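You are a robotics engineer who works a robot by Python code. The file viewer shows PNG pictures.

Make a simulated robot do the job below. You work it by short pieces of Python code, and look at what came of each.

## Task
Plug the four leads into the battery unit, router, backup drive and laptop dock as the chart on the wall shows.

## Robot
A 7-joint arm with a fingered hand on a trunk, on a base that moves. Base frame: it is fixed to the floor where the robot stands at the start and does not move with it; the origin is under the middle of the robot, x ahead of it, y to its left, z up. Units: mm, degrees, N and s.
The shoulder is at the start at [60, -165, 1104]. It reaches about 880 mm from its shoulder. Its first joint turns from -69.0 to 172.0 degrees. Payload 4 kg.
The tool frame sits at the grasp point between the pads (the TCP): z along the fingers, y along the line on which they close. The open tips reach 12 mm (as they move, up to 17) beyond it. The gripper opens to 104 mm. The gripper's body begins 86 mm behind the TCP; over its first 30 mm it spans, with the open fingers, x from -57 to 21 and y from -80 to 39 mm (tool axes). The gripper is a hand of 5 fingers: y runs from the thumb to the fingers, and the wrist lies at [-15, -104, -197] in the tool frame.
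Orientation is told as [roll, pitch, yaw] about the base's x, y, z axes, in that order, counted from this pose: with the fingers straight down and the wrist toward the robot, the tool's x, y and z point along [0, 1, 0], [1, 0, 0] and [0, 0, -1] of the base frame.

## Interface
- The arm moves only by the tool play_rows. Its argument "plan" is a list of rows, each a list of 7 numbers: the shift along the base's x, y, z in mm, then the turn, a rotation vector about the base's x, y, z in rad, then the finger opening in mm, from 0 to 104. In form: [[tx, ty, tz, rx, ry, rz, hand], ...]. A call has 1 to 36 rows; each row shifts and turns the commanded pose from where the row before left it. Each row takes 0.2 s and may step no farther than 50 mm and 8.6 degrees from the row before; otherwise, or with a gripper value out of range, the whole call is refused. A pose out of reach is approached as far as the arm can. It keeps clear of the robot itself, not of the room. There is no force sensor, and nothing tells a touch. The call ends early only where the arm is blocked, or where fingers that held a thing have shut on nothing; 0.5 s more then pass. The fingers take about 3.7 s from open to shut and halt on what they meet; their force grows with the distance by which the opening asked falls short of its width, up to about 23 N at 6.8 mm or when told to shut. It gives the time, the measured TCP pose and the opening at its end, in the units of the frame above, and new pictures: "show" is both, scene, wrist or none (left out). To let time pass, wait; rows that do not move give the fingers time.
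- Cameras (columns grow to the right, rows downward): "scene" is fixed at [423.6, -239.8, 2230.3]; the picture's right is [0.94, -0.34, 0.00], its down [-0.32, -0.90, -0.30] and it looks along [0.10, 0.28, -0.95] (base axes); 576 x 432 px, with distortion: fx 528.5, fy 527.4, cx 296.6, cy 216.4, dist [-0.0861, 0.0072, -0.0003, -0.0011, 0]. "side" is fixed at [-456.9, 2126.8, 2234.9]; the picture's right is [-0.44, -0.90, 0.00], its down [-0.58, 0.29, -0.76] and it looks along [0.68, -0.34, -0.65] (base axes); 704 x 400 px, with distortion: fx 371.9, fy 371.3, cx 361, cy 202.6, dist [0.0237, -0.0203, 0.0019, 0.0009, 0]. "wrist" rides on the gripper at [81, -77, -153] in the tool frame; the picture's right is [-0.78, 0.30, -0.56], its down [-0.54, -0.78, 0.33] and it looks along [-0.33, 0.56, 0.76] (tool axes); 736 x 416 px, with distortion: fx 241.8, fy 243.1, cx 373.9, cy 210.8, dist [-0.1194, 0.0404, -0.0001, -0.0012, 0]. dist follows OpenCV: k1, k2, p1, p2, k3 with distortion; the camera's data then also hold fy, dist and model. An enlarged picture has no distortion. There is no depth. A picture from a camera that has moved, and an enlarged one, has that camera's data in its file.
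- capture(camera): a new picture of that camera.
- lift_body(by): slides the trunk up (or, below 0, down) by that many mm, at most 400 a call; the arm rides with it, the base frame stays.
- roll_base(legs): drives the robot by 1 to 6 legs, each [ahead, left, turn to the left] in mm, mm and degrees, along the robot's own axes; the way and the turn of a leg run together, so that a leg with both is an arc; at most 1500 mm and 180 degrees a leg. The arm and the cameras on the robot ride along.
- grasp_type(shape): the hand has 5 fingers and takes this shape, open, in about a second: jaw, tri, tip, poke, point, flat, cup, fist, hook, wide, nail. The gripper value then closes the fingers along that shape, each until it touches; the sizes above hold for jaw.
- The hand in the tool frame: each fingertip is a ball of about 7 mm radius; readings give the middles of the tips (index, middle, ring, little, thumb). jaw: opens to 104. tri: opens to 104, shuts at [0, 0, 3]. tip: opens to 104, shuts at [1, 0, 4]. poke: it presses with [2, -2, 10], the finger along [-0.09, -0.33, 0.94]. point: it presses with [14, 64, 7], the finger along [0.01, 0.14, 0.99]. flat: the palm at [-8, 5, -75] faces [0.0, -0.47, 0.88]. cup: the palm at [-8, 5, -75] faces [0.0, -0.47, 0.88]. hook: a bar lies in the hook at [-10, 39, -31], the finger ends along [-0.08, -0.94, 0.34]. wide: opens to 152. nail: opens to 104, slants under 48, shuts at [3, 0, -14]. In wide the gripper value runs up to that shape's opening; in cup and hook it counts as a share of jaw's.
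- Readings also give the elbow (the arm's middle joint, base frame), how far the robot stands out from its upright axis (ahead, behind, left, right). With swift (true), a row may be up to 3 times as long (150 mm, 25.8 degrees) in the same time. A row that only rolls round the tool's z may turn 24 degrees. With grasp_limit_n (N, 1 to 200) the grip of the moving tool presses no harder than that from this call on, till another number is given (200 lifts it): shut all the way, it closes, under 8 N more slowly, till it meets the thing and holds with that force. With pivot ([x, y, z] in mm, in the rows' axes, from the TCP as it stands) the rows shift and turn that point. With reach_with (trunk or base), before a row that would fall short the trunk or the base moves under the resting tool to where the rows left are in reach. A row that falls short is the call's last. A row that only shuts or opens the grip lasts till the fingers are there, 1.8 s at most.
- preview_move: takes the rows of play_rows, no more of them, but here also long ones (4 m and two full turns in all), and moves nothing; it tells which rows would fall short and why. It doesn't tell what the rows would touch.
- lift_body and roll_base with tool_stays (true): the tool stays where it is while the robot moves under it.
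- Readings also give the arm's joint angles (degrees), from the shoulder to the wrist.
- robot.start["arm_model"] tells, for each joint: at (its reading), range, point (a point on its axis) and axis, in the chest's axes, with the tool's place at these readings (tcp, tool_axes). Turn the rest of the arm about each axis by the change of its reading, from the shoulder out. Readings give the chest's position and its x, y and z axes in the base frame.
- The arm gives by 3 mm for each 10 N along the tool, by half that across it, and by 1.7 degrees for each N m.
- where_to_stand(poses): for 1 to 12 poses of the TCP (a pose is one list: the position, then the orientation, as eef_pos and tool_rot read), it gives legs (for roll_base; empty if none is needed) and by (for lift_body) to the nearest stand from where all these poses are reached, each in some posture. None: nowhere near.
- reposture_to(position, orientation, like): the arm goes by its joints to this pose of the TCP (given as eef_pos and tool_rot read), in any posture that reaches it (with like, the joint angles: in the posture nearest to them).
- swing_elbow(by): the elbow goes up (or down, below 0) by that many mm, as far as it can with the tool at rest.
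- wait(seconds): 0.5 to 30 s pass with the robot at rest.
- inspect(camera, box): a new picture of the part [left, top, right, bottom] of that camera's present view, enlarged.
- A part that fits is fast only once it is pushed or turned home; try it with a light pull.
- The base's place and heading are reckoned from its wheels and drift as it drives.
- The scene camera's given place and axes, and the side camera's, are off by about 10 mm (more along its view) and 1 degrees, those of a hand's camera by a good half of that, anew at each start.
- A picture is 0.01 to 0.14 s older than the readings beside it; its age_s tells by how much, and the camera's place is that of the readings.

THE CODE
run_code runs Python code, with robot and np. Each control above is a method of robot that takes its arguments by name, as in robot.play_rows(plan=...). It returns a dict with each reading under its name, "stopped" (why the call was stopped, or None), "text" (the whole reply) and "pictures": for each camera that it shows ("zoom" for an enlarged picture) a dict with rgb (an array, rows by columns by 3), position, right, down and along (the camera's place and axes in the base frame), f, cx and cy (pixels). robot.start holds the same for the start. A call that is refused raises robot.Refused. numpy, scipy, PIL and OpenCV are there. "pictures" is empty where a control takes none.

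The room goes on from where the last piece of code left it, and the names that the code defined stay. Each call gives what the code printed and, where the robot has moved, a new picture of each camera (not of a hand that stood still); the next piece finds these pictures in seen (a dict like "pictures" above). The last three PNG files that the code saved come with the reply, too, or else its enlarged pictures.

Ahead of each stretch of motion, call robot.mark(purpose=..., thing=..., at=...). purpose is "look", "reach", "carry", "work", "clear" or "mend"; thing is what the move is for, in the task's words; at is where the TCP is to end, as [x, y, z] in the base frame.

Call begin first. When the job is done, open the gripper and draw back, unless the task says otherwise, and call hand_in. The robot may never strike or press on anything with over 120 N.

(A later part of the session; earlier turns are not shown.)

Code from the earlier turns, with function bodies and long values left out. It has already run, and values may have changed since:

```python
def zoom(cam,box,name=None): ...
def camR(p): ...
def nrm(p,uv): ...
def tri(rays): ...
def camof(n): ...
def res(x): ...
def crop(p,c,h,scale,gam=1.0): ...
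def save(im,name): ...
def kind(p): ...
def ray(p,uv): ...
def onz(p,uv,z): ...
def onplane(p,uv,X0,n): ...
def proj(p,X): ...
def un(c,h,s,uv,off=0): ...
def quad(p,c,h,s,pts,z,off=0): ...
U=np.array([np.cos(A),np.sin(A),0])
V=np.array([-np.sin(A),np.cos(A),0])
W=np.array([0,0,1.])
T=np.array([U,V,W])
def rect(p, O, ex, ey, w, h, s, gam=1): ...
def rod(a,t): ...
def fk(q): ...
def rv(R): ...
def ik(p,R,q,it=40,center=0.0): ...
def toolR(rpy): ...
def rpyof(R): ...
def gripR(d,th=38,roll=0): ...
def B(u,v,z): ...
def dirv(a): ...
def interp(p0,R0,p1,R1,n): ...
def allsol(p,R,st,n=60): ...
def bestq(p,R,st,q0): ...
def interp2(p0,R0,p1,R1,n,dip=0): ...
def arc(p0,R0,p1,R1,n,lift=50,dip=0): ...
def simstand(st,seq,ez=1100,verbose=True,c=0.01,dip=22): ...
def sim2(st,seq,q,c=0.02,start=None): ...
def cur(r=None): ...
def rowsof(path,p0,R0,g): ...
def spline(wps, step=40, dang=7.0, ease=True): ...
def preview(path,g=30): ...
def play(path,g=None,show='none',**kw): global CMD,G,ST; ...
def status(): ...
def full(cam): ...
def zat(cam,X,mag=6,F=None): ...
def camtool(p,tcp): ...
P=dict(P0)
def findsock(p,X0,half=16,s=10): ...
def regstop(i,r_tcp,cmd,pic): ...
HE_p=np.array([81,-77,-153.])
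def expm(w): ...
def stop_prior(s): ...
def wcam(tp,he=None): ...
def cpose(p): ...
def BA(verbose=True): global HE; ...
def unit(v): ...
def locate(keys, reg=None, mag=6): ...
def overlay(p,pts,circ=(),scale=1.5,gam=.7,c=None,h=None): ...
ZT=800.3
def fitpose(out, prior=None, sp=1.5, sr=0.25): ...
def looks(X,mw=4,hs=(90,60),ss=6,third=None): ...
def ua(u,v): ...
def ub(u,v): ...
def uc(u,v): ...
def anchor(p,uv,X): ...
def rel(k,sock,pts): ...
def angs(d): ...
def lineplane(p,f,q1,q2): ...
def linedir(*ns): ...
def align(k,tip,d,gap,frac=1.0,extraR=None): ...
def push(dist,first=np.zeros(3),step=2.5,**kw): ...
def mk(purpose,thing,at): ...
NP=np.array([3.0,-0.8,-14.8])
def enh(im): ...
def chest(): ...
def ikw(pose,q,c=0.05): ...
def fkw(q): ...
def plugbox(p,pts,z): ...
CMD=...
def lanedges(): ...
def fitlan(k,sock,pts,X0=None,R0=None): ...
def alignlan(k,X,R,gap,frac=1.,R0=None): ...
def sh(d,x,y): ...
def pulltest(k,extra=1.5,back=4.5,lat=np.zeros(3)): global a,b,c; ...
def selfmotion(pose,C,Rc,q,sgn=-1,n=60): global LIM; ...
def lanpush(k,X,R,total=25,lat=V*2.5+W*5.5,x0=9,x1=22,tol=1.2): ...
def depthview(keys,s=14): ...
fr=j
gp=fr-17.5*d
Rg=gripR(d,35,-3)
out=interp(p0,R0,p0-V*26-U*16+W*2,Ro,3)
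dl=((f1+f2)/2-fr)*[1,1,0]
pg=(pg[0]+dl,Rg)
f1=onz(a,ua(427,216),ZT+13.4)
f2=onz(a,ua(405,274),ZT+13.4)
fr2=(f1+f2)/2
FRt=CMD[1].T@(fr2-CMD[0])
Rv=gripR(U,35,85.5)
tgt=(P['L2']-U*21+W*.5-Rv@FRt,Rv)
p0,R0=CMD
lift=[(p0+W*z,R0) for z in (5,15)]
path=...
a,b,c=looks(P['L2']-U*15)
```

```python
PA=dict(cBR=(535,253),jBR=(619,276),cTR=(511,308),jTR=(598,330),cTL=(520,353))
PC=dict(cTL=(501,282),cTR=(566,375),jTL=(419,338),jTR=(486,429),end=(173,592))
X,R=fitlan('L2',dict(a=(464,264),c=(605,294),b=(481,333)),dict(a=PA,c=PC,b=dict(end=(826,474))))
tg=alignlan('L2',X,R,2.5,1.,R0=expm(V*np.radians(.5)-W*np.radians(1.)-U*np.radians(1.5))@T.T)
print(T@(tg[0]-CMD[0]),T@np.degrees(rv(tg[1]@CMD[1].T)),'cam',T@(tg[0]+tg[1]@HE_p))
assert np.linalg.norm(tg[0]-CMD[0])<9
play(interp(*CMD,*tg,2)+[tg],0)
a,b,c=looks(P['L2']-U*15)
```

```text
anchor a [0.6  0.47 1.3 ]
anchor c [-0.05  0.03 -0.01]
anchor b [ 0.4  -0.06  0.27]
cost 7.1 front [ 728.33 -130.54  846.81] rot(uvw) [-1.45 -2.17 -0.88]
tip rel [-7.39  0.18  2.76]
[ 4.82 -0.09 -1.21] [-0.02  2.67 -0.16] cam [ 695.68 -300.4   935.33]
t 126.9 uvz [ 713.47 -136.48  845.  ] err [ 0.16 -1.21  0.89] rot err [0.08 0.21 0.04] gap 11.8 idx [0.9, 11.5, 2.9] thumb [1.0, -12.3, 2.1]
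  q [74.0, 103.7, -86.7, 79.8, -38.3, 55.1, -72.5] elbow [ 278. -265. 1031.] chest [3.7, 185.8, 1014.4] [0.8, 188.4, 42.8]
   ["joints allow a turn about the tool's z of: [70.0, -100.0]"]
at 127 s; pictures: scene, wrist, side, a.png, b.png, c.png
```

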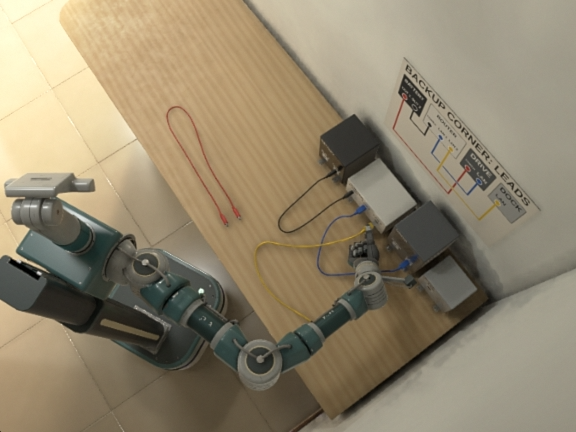

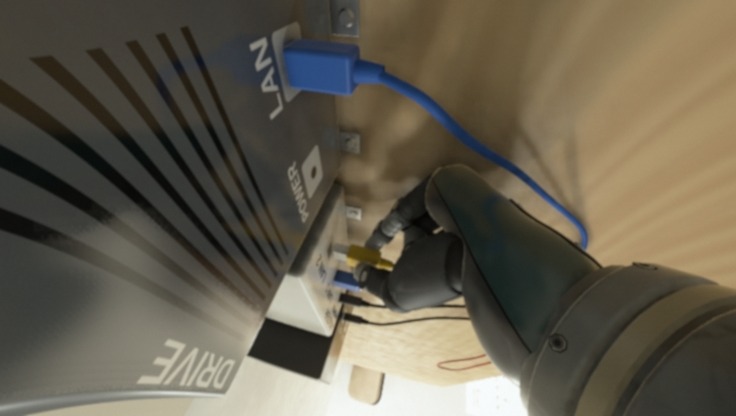

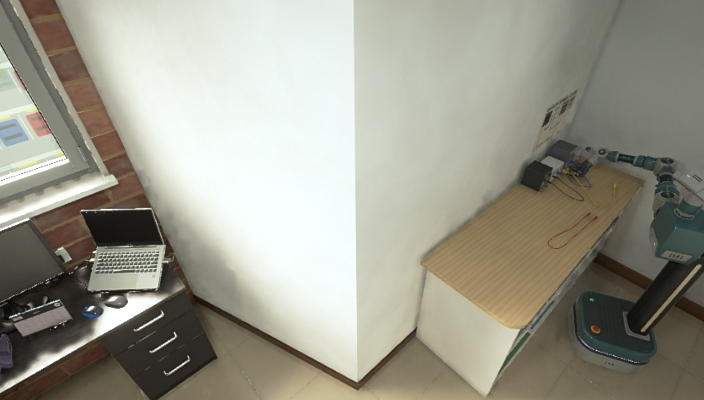

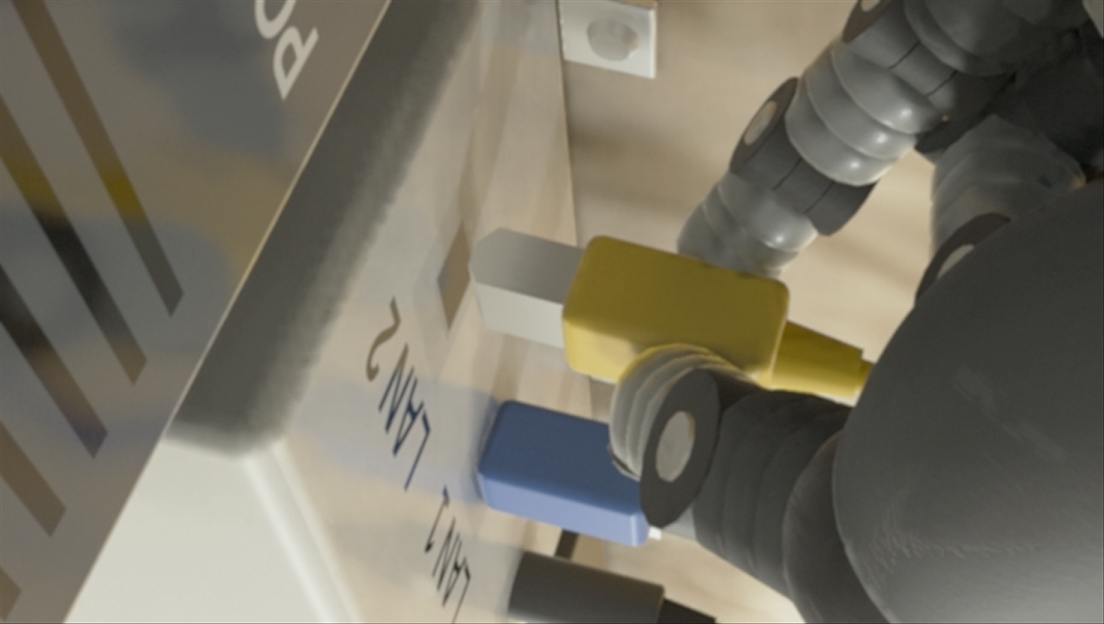

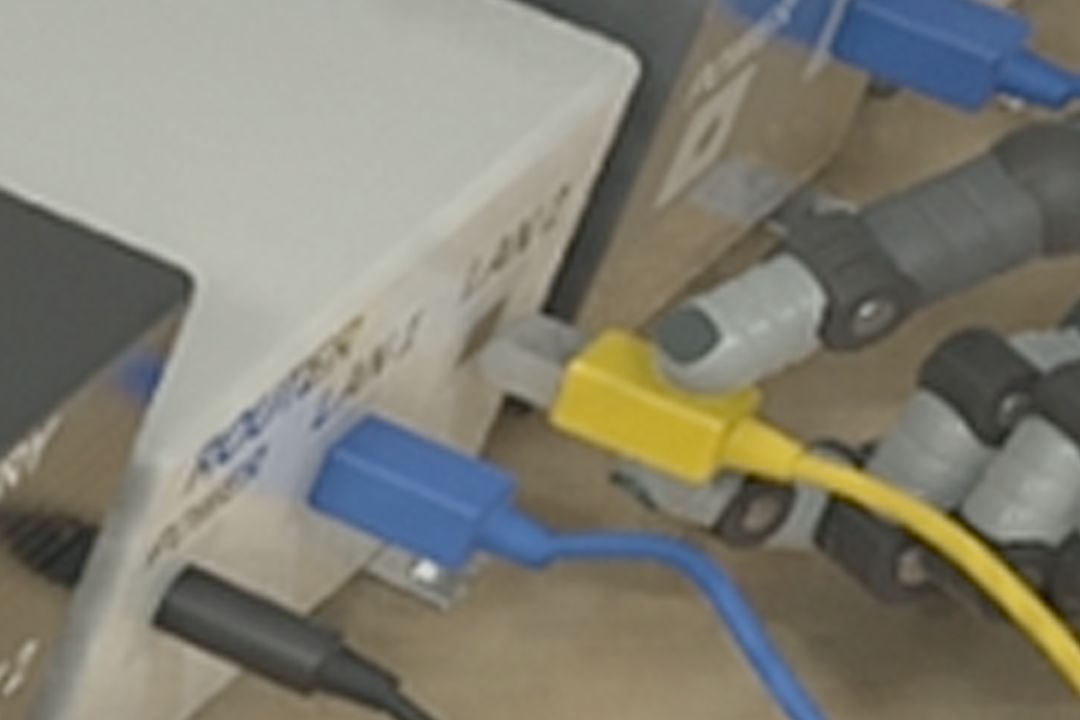

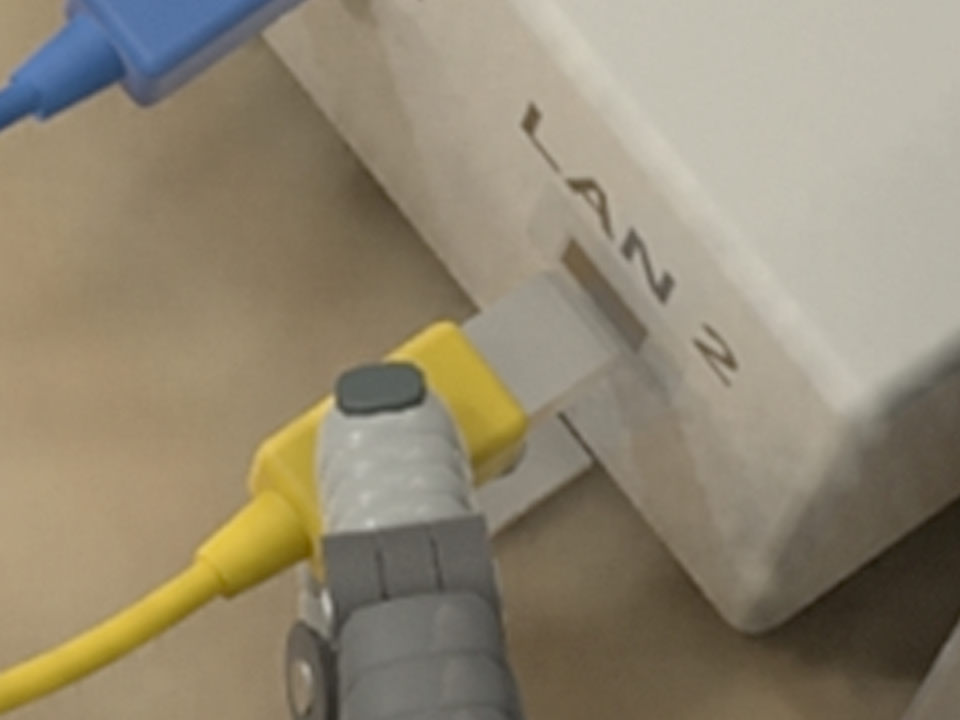

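```python
X,R=fitlan('L2',dict(a=(456,276),c=(605,294),b=(481,333)),dict(a=sh(PA,-33.5,-26),c=dict(cTL=(544,271),cTR=(608,364),jTL=(461,326),jTR=(528,417),end=(213,577)),b=dict(end=(798,464))))
mk('work','yellow lead',CMD[0]+U*25)
lanpush('L2',X,R,25.5,V*4.8+W*5.2,tol=1.8)
a,b,c=looks(P['L2']-U*15)
```

```text
anchor a [ 0.83 -0.03  0.44]
anchor c [-0.05  0.03 -0.01]
anchor b [ 0.4  -0.06  0.27]
cost 6.7 front [ 733.23 -131.61  844.05] rot(uvw) [-1.49  0.56 -1.05]
tip rel [-2.49 -0.94 -0.63]
t 129.8 uvz [ 731.4  -133.09  848.2 ] err [-7.4  -3.56 -1.74] rot err [-0.13  0.79  0.13] gap 10.1 idx [1.4, 13.4, 3.9] thumb [-1.7, -9.8, 0.7]
  q [73.7, 100.2, -84.6, 75.7, -40.1, 57.2, -70.8] elbow [ 295. -260. 1028.] chest [2.1, 185.4, 1014.4] [0.8, 188.3, 42.8]
   ["joints allow a turn about the tool's z of: [60.0, -100.0]"]
at 130 s; pictures: scene, wrist, side, a.png, b.png, c.png
```

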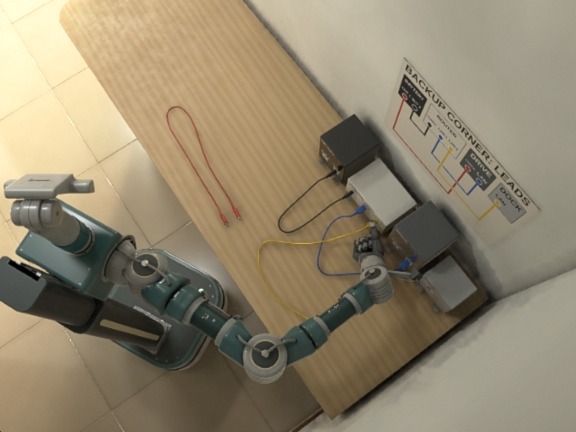

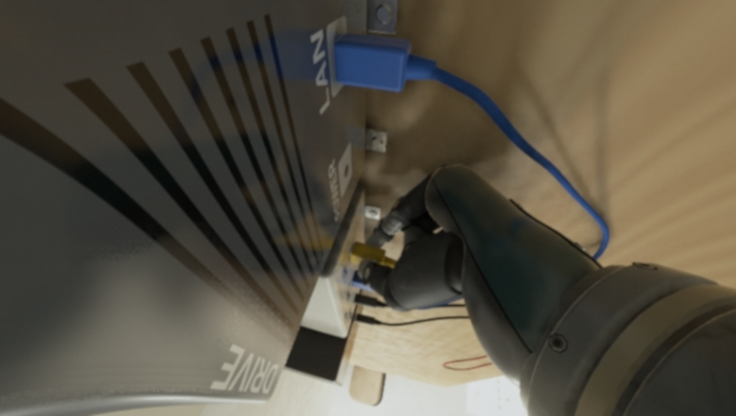

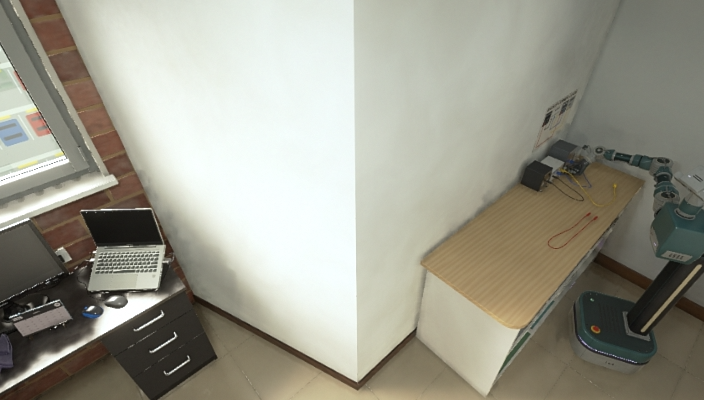

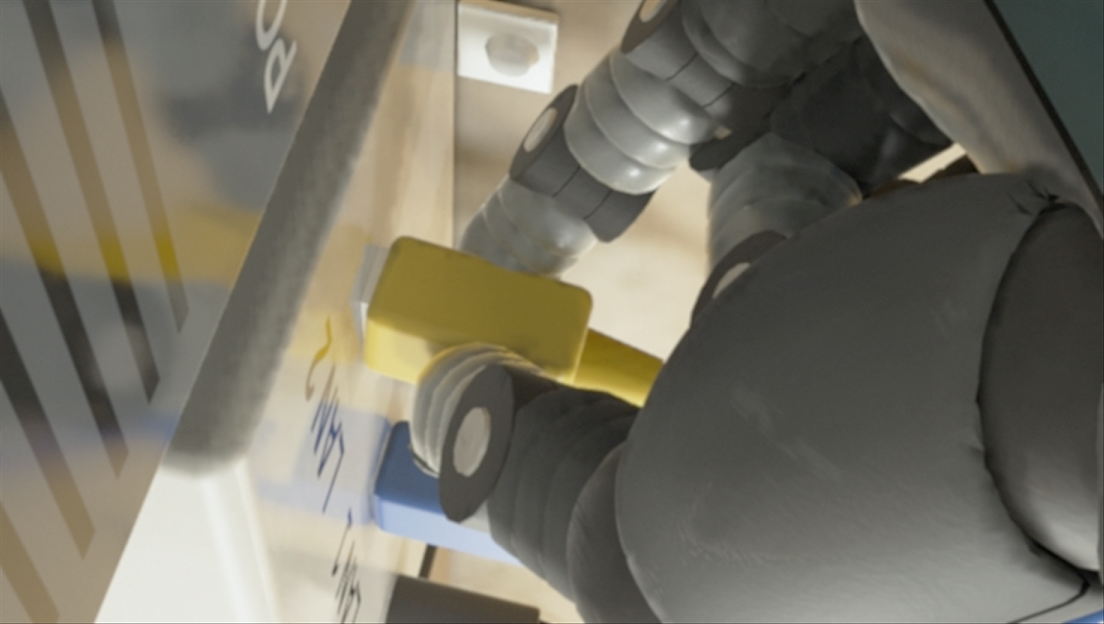

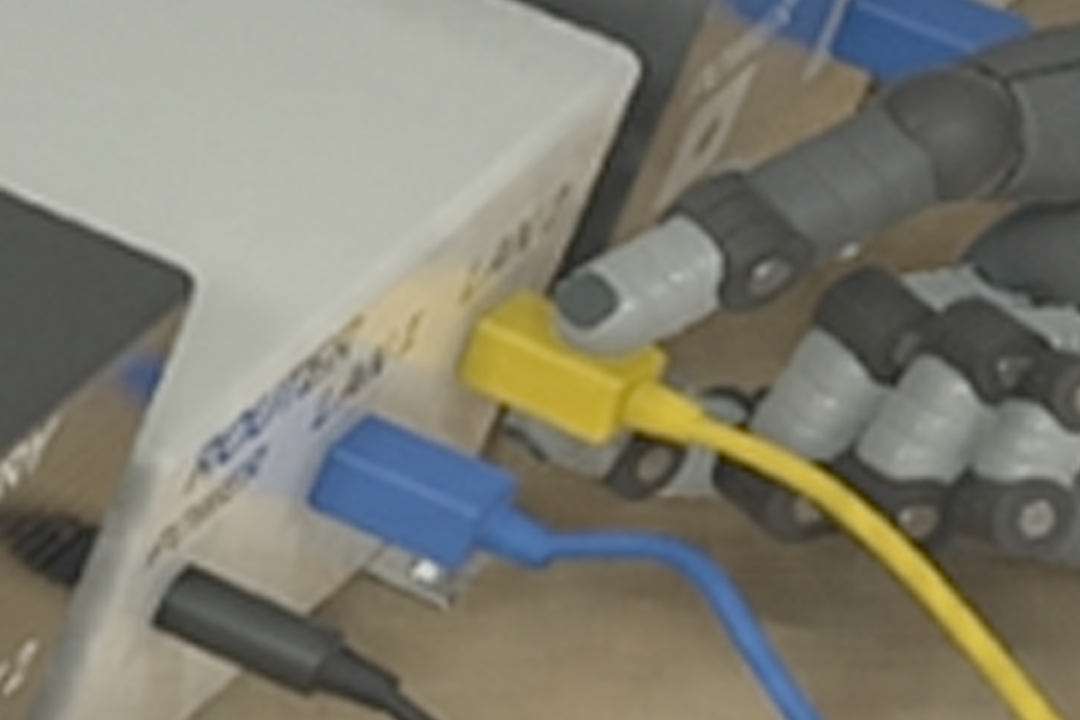

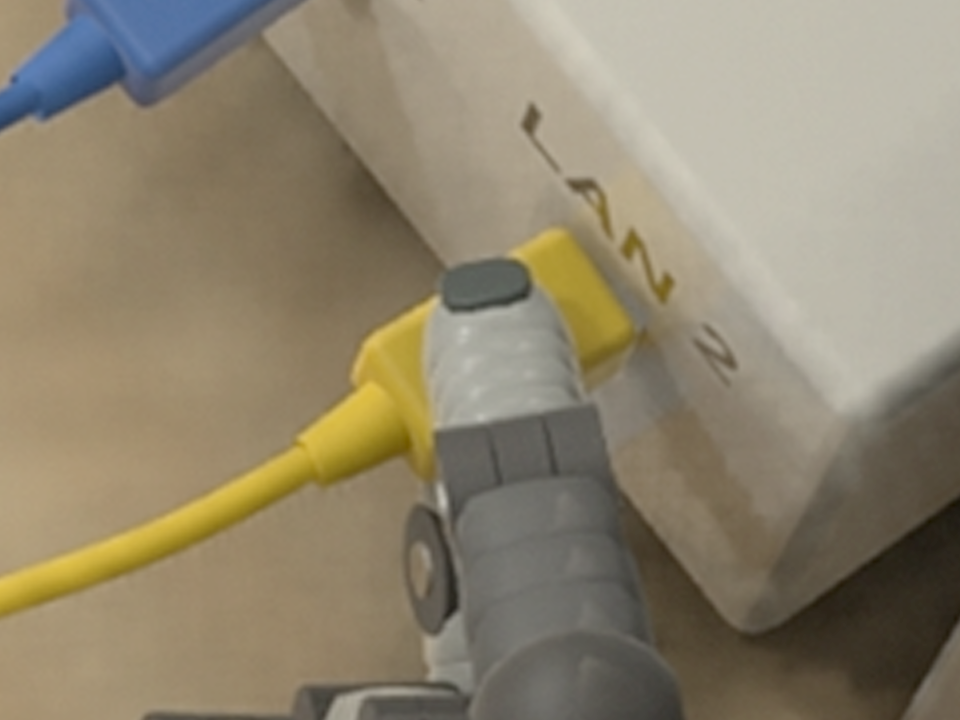

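```python
p0,R0=CMD;o=-V*1.8-W*1.0
play([(p0+o/2,R0),(p0+o+U*.5,R0),(p0+o+U*1.5,R0)],0)
a,b,c=looks(P['L2']-U*15);save(depthview(['L1','L2']),'b.png')
```

```text
t 130.7 uvz [ 733.51 -136.85  848.1 ] err [-6.8  -5.52 -0.84] rot err [-0.16  0.74  0.13] gap 9.8 idx [0.7, 11.6, 3.7] thumb [-1.7, -9.8, 0.7]
  q [73.7, 99.8, -84.9, 74.9, -39.6, 57.4, -71.5] elbow [ 297. -259. 1026.] chest [1.6, 185.6, 1014.4] [0.9, 188.4, 42.8]
   ["joints allow a turn about the tool's z of: [60.0, -100.0]"]
at 131 s; pictures: scene, wrist, side, a.png, c.png, b.png
```

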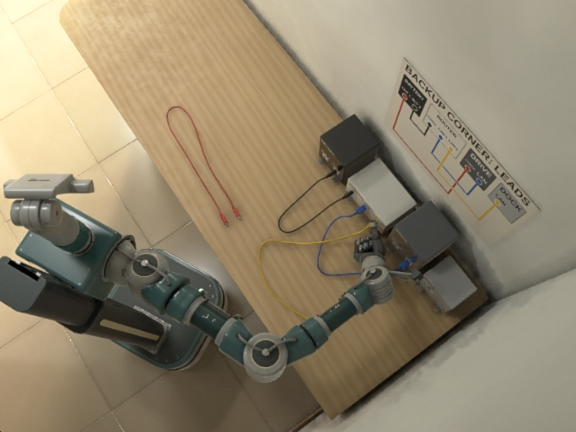

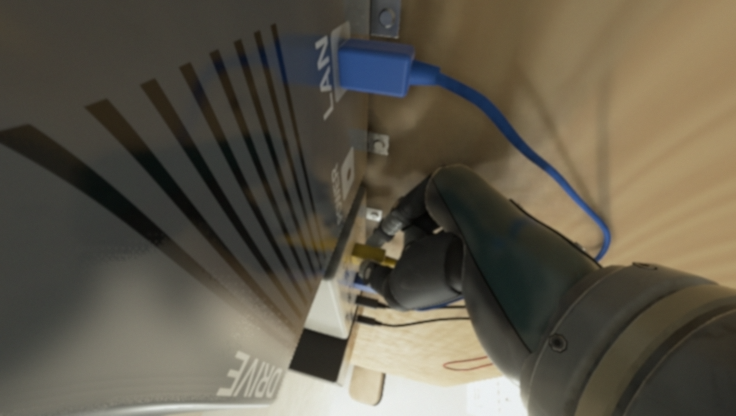

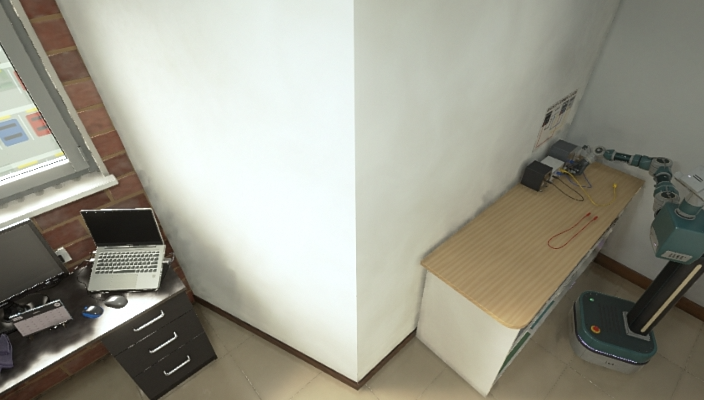

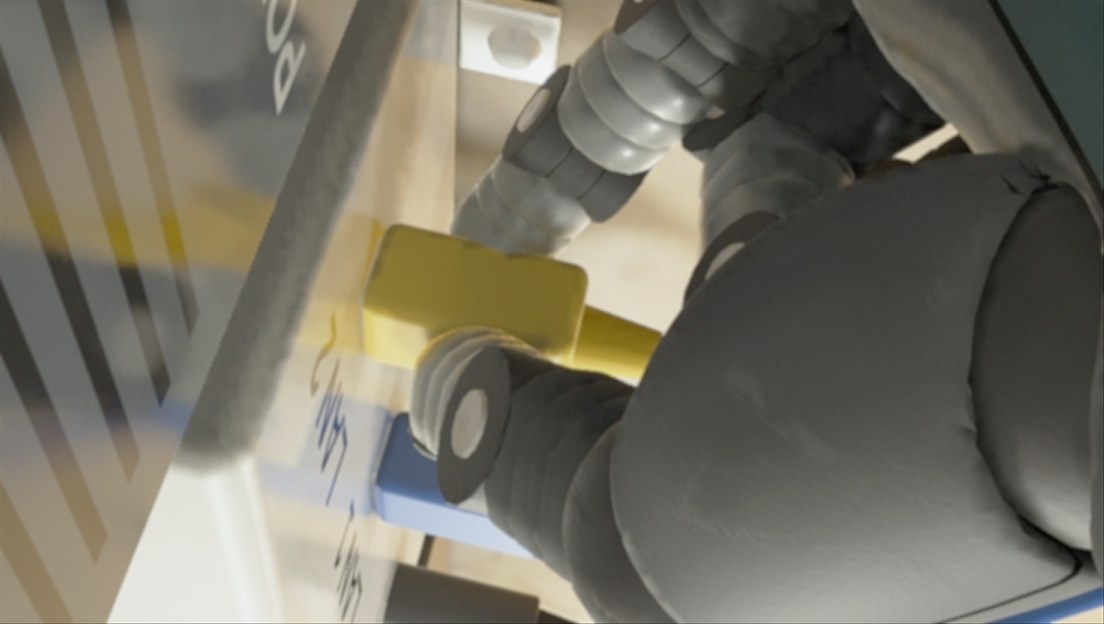

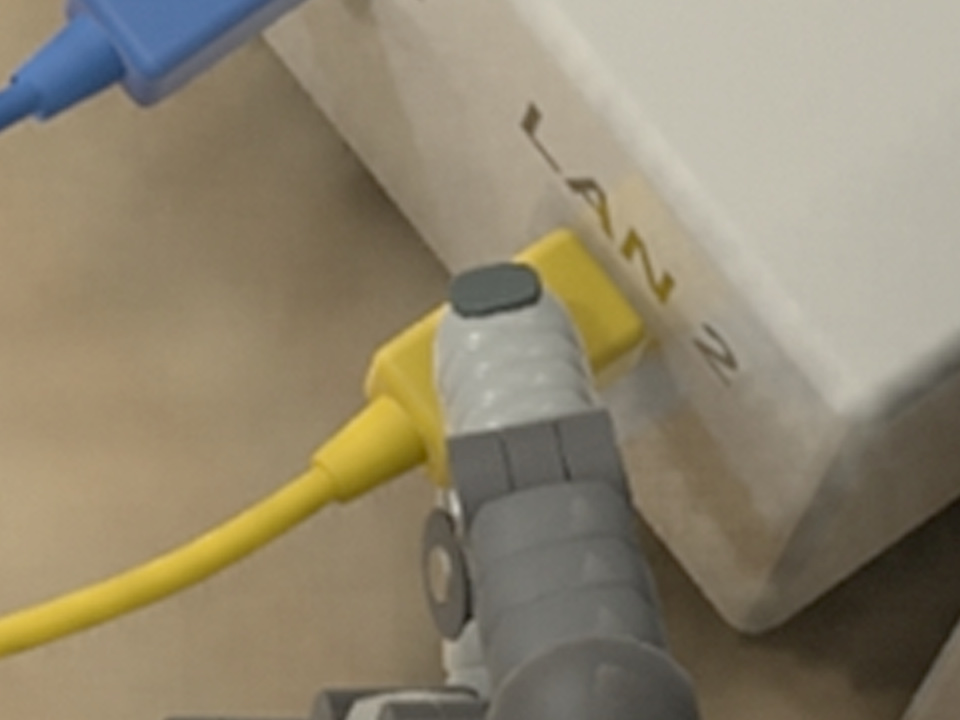

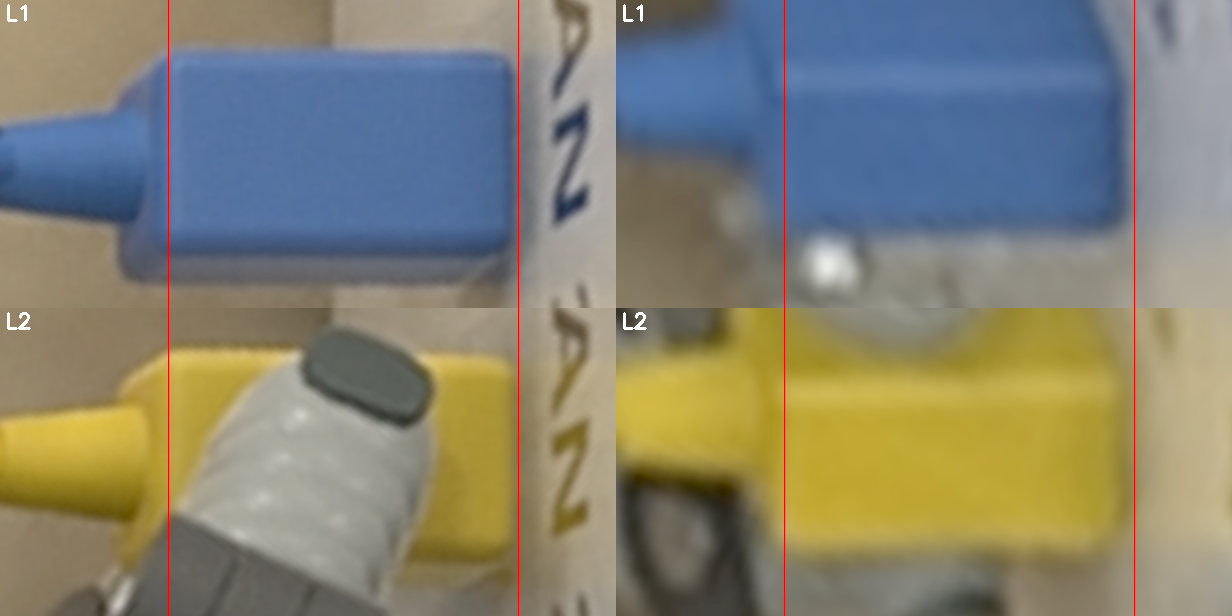

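```python
pulltest('L2',0,6.5,-V*3.5-W*2.5)
X=B(460,-250,807);b=zat('side',X);save(crop(b,(352,198),(90,60),6,.7),'b.png')
```

```text
t 131.5 uvz [ 731.15 -135.31  846.6 ] err [-2.65 -0.48  0.16] rot err [0.06 0.36 0.04] gap 9.7 idx [0.7, 11.6, 3.7] thumb [-1.1, -9.1, 1.7]
  q [73.6, 100.6, -85.1, 75.6, -39.0, 56.8, -72.0] elbow [ 296. -262. 1027.] chest [3.8, 185.5, 1013.2] [1.0, 188.5, 42.9]
   ["joints allow a turn about the tool's z of: [60.0, -100.0]"]
t 132.8 uvz [ 729.93 -135.57  846.1 ] err [ 0.12 -0.74 -0.34] rot err [0.06 0.19 0.04] gap 11.9 idx [0.6, 13.6, 3.4] thumb [1.4, -11.7, 2.2]
  q [73.5, 101.0, -85.2, 76.6, -38.9, 56.1, -72.1] elbow [ 294. -263. 1029.] chest [4.6, 185.6, 1013.6] [0.9, 188.4, 42.8]
   ["joints allow a turn about the tool's z of: [70.0, -100.0]"]
at 133 s; pictures: scene, wrist, side, a.png, c.png, b.png
```

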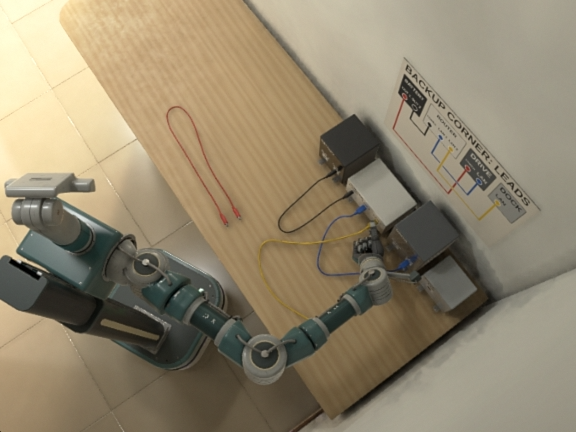

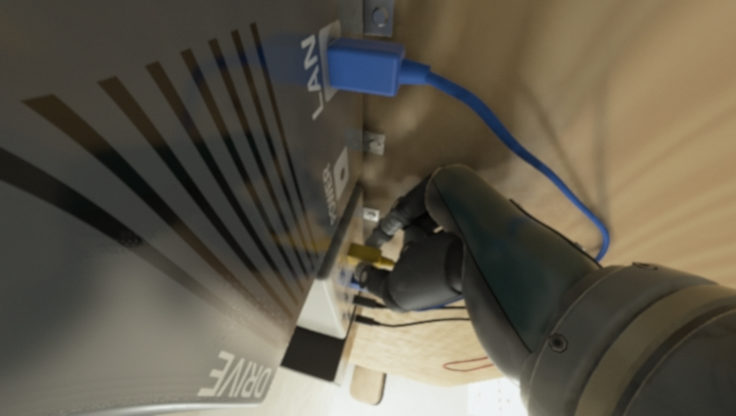

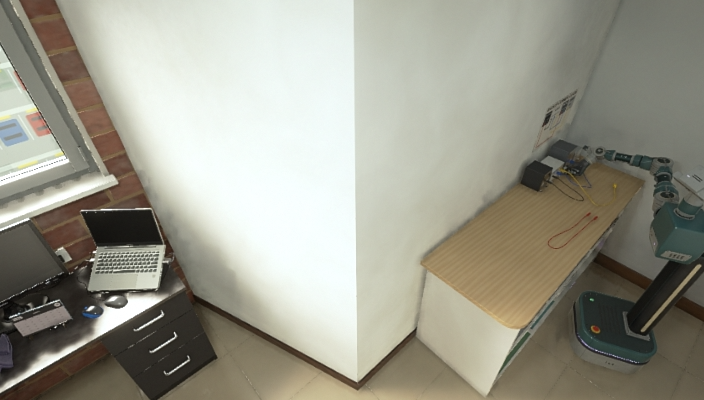

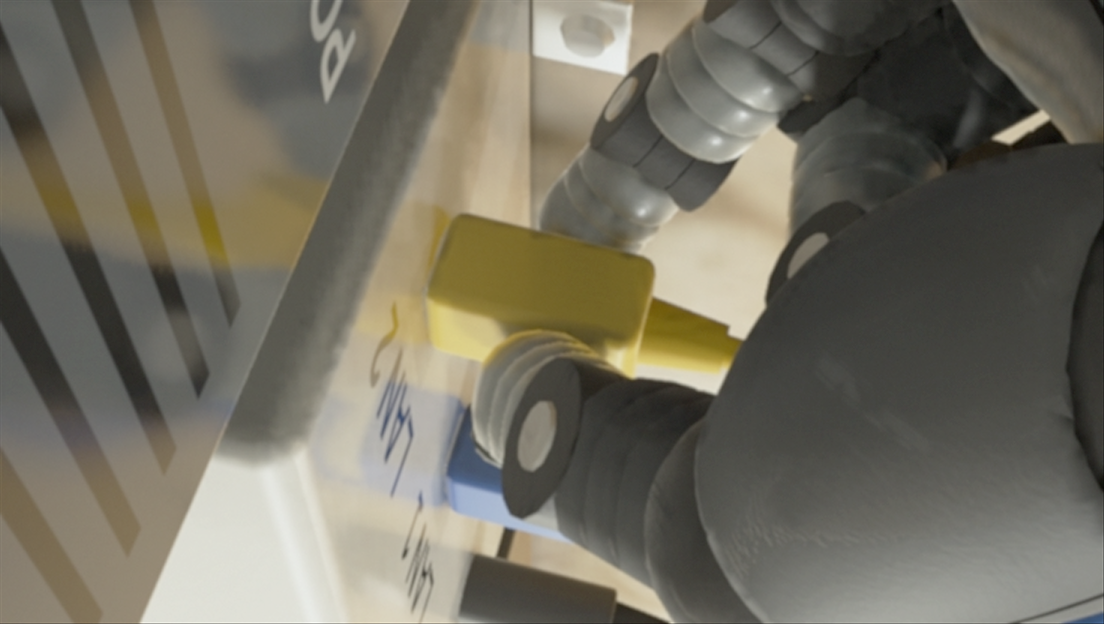

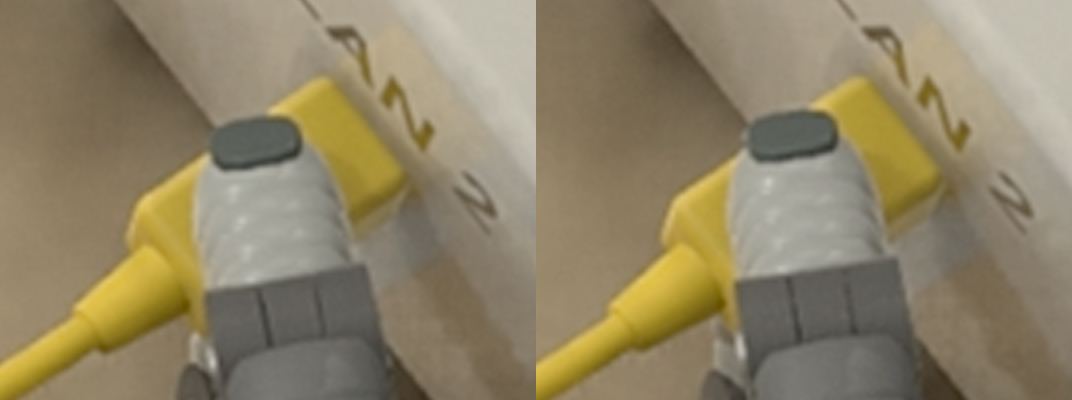

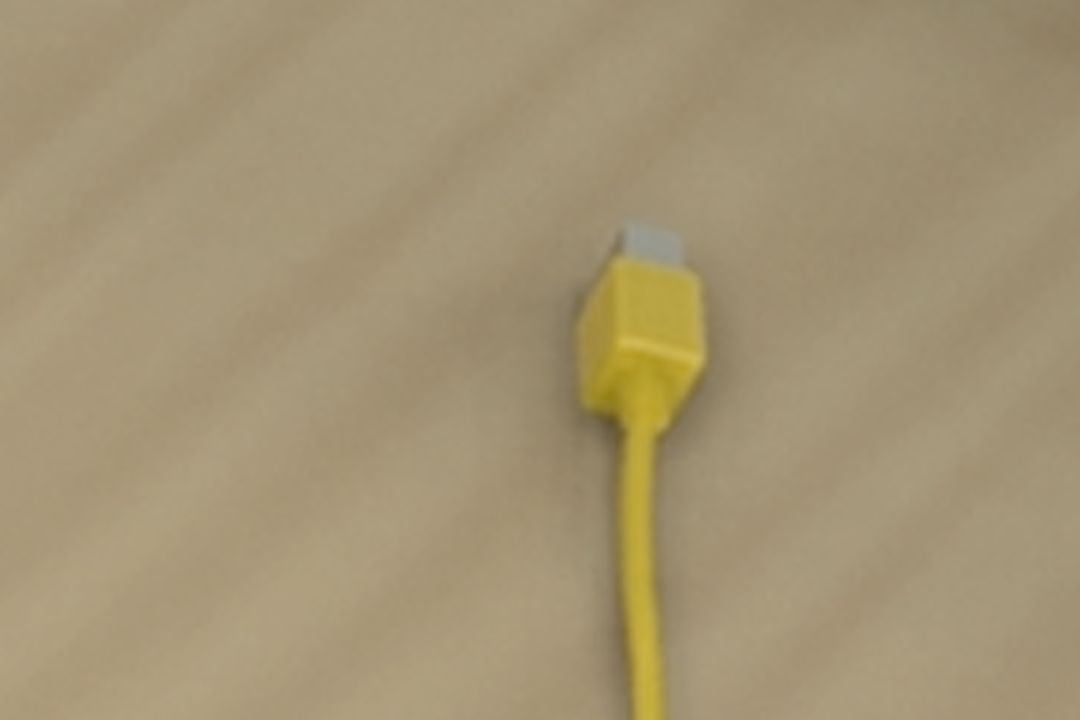

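```python
j=onz(b,ub(654,263),ZT+13.4);t_=onz(b,ub(654,228),ZT+13.4);e_=onz(b,ub(642,424),ZT+7.5);print(T@j,T@t_,T@e_,angs((j-e_)*[1,1,0]))
fr=j;d=dirv(-69);L=np.cross(W,d)
NT=np.array([2.,-15.7,-15.2])   # thumb: above the nail's front edge, at the tip's middle
Rg=gripR(d,28,-1.5)
cp=fr-13*d+L*1.5;cp[2]=ZT+15+8.8
hov=(cp+W*14-Rg@NT,Rg)
p0,R0=CMD
out=[(p0-V*10-U*4+W*1,R0),(p0-V*26-U*14+W*5,R0)]
mid=(B(590,-215,915),gripR(dirv(-38),30,32))
path=out+spline([out[-1],(p0-V*40-U*42+W*48,gripR(dirv(-6),35,78)),mid],38,8)
path2=spline([mid,(hov[0]+W*30+U*10,gripR(dirv(-66),28,0)),hov],22,5)
preview(path+path2);print(len(path2))
mk('clear','yellow lead',out[-1][0])
play([CMD],25)
mk('reach','yellow lead',hov[0])
play(path,[25,25]+list(np.linspace(26,45,len(path)-2)))
ST=robot.grasp_type(shape='nail');G=104
play(path2,np.maximum(np.linspace(80,10,len(path2)),28))
a,b,c=looks(cp-W*8)
```

```text
[ 458.89 -277.24  813.7 ] [ 462.37 -287.09  813.7 ] [ 445.54 -241.31  807.8 ] [-69.62   0.  ]
every row is in reach
12
t 134.7 uvz [ 729.56 -135.04  846.2 ] err [-0.24 -0.21 -0.24] rot err [0.17 0.17 0.04] gap 22.4 idx [-0.8, 19.1, 3.8] thumb [-0.1, -20.1, 3.4]
  q [73.5, 101.0, -85.3, 76.5, -38.8, 56.1, -72.1] elbow [ 293. -262. 1025.] chest [4.3, 185.9, 1013.6] [0.8, 188.4, 42.8]
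   ["joints allow a turn about the tool's z of: [70.0, -100.0]"]
t 138.3 uvz [ 587.91 -216.06  915.8 ] err [-2.09 -1.06  0.8 ] rot err [ 0.24 -0.18  0.1 ] gap 41.7 idx [0.2, 29.3, 4.8] thumb [0.4, -31.9, 2.9]
  q [34.8, 130.8, -47.3, 115.1, -88.0, 69.0, -6.6] elbow [ 203. -230. 1196.] chest [3.6, 187.0, 1013.2] [0.9, 188.4, 42.8]
   ["joints allow a turn about the tool's z of: [360.0, -80.0]"]
t 142.0 uvz [ 438.37 -273.92  826.4 ] err [-4.18  1.42  2.24] rot err [-0.28 -0.11 -0.19] gap 26.8 idx [1.8, 18.3, -14.1] thumb [2.2, -21.2, -14.8]
  q [13.9, 127.4, -52.3, 118.3, -86.9, 89.2, 19.7] elbow [ 271. -205. 1205.] chest [3.8, 187.2, 1013.7] [0.9, 188.4, 42.8]
   ["joints allow a turn about the tool's z of: [140.0, -100.0]"]
at 142 s; pictures: scene, wrist, side, a.png, b.png, c.png
```

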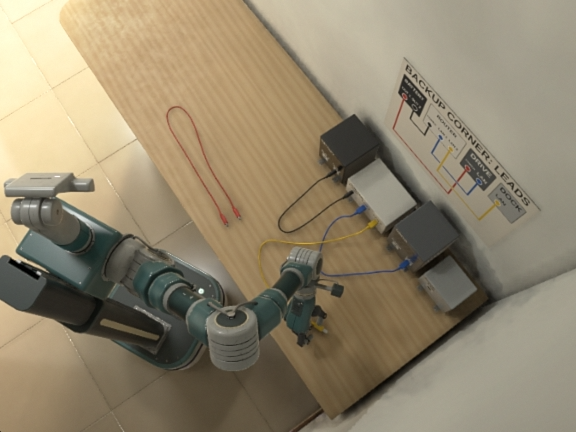

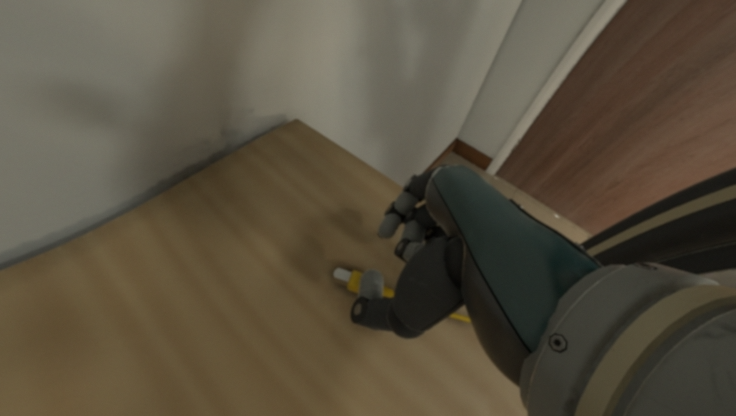

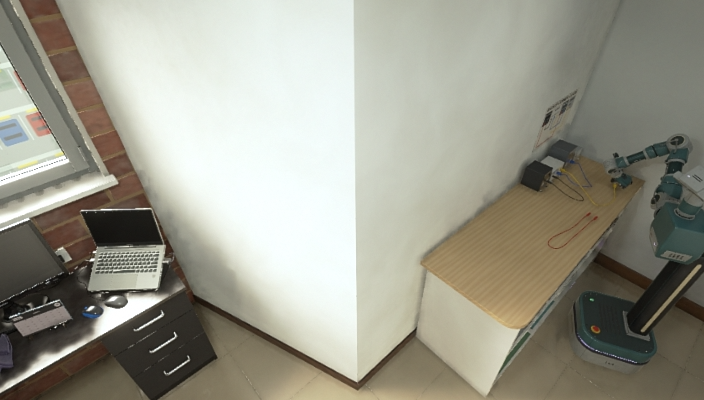

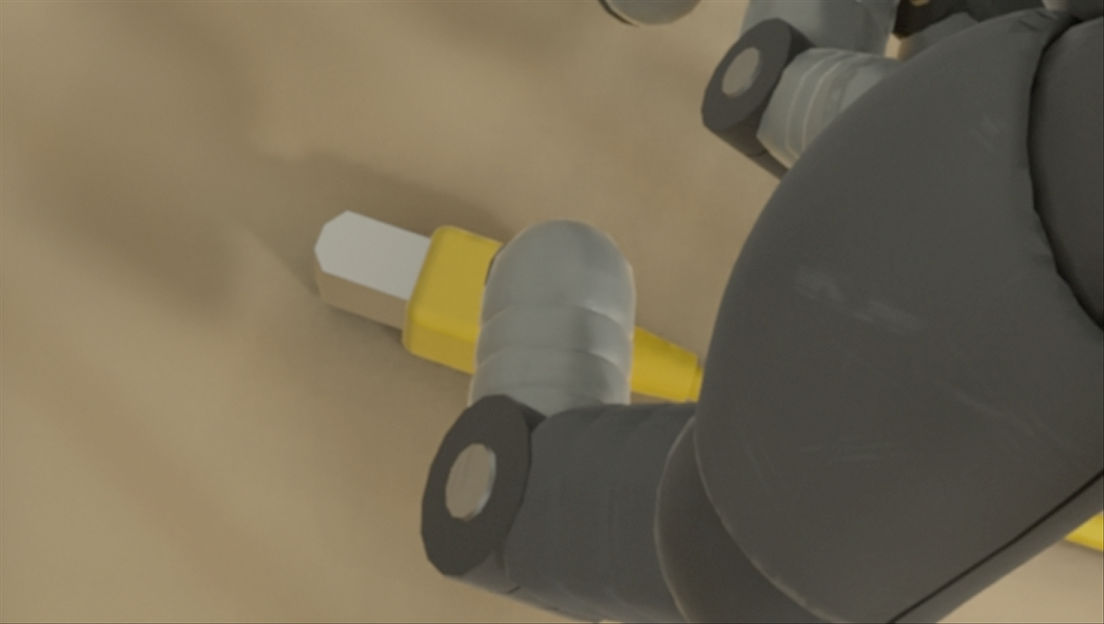

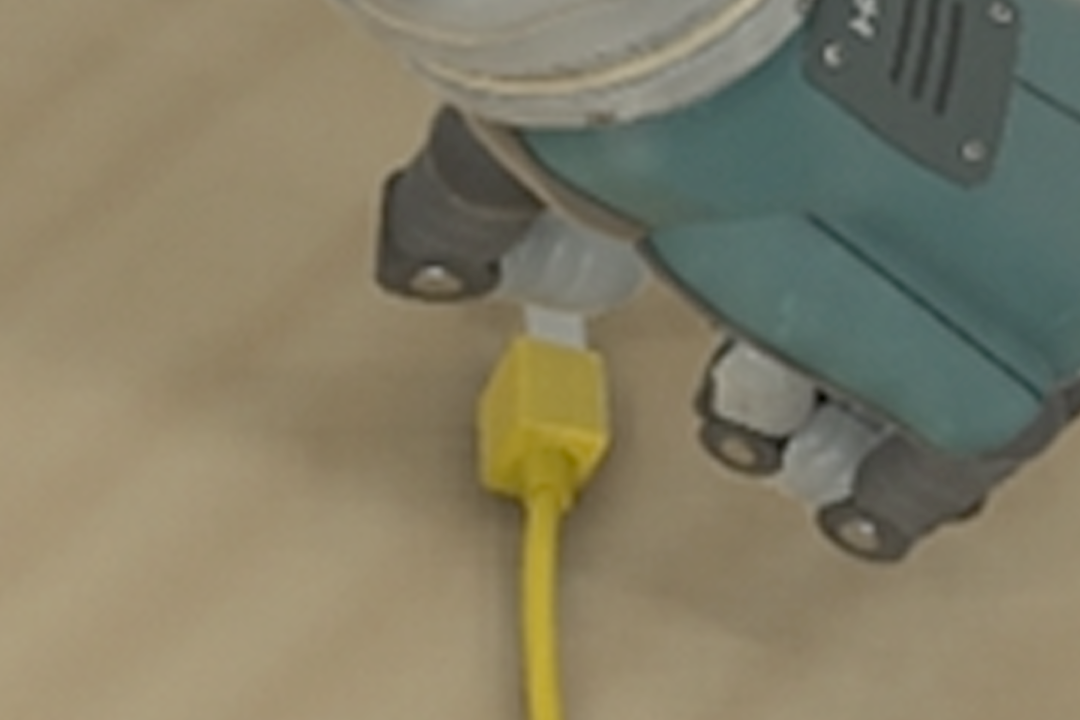

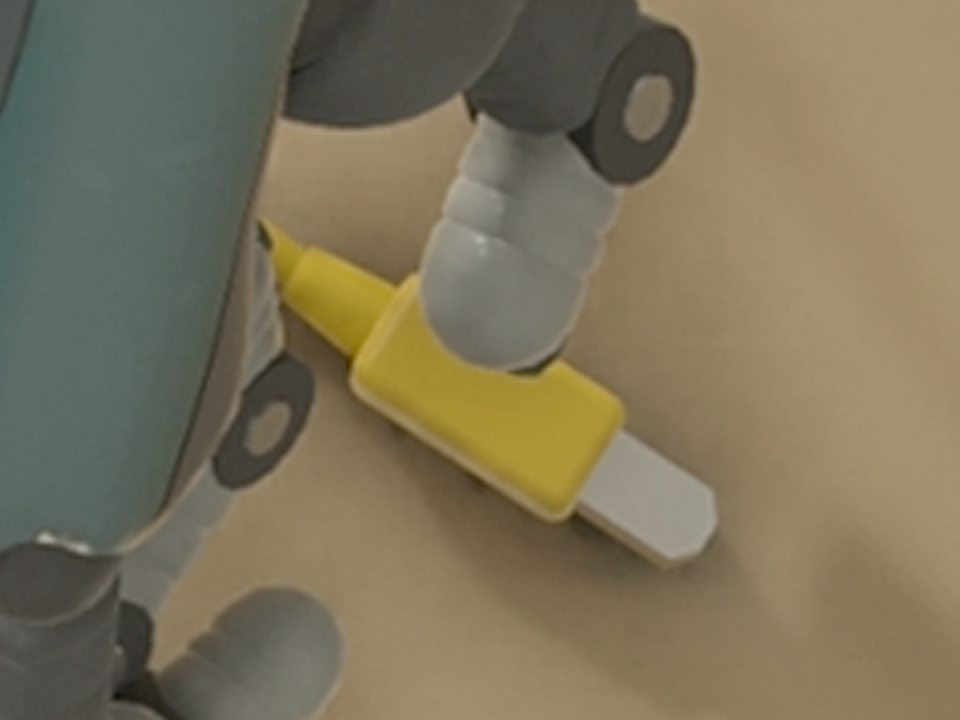

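```python
import inspect as _i
print(CMD, fr, d, L, cp, NT, NP)
a,b,c=looks(fr-13*d+np.array([0,0,5.]))
```

```text
(array([ 503.01, -136.56,  824.16]), array([[ 0.55, -0.79,  0.27],
       [-0.69, -0.61, -0.39],
       [ 0.47,  0.03, -0.88]])) [ 519.2  -133.68  813.7 ] [ 0.61 -0.79  0.  ] [ 0.79  0.61 -0.  ] [ 512.44 -122.48  824.1 ] [  2.  -15.7 -15.2] [  3.   -0.8 -14.8]
at 142 s; pictures: a.png, b.png, c.png
```

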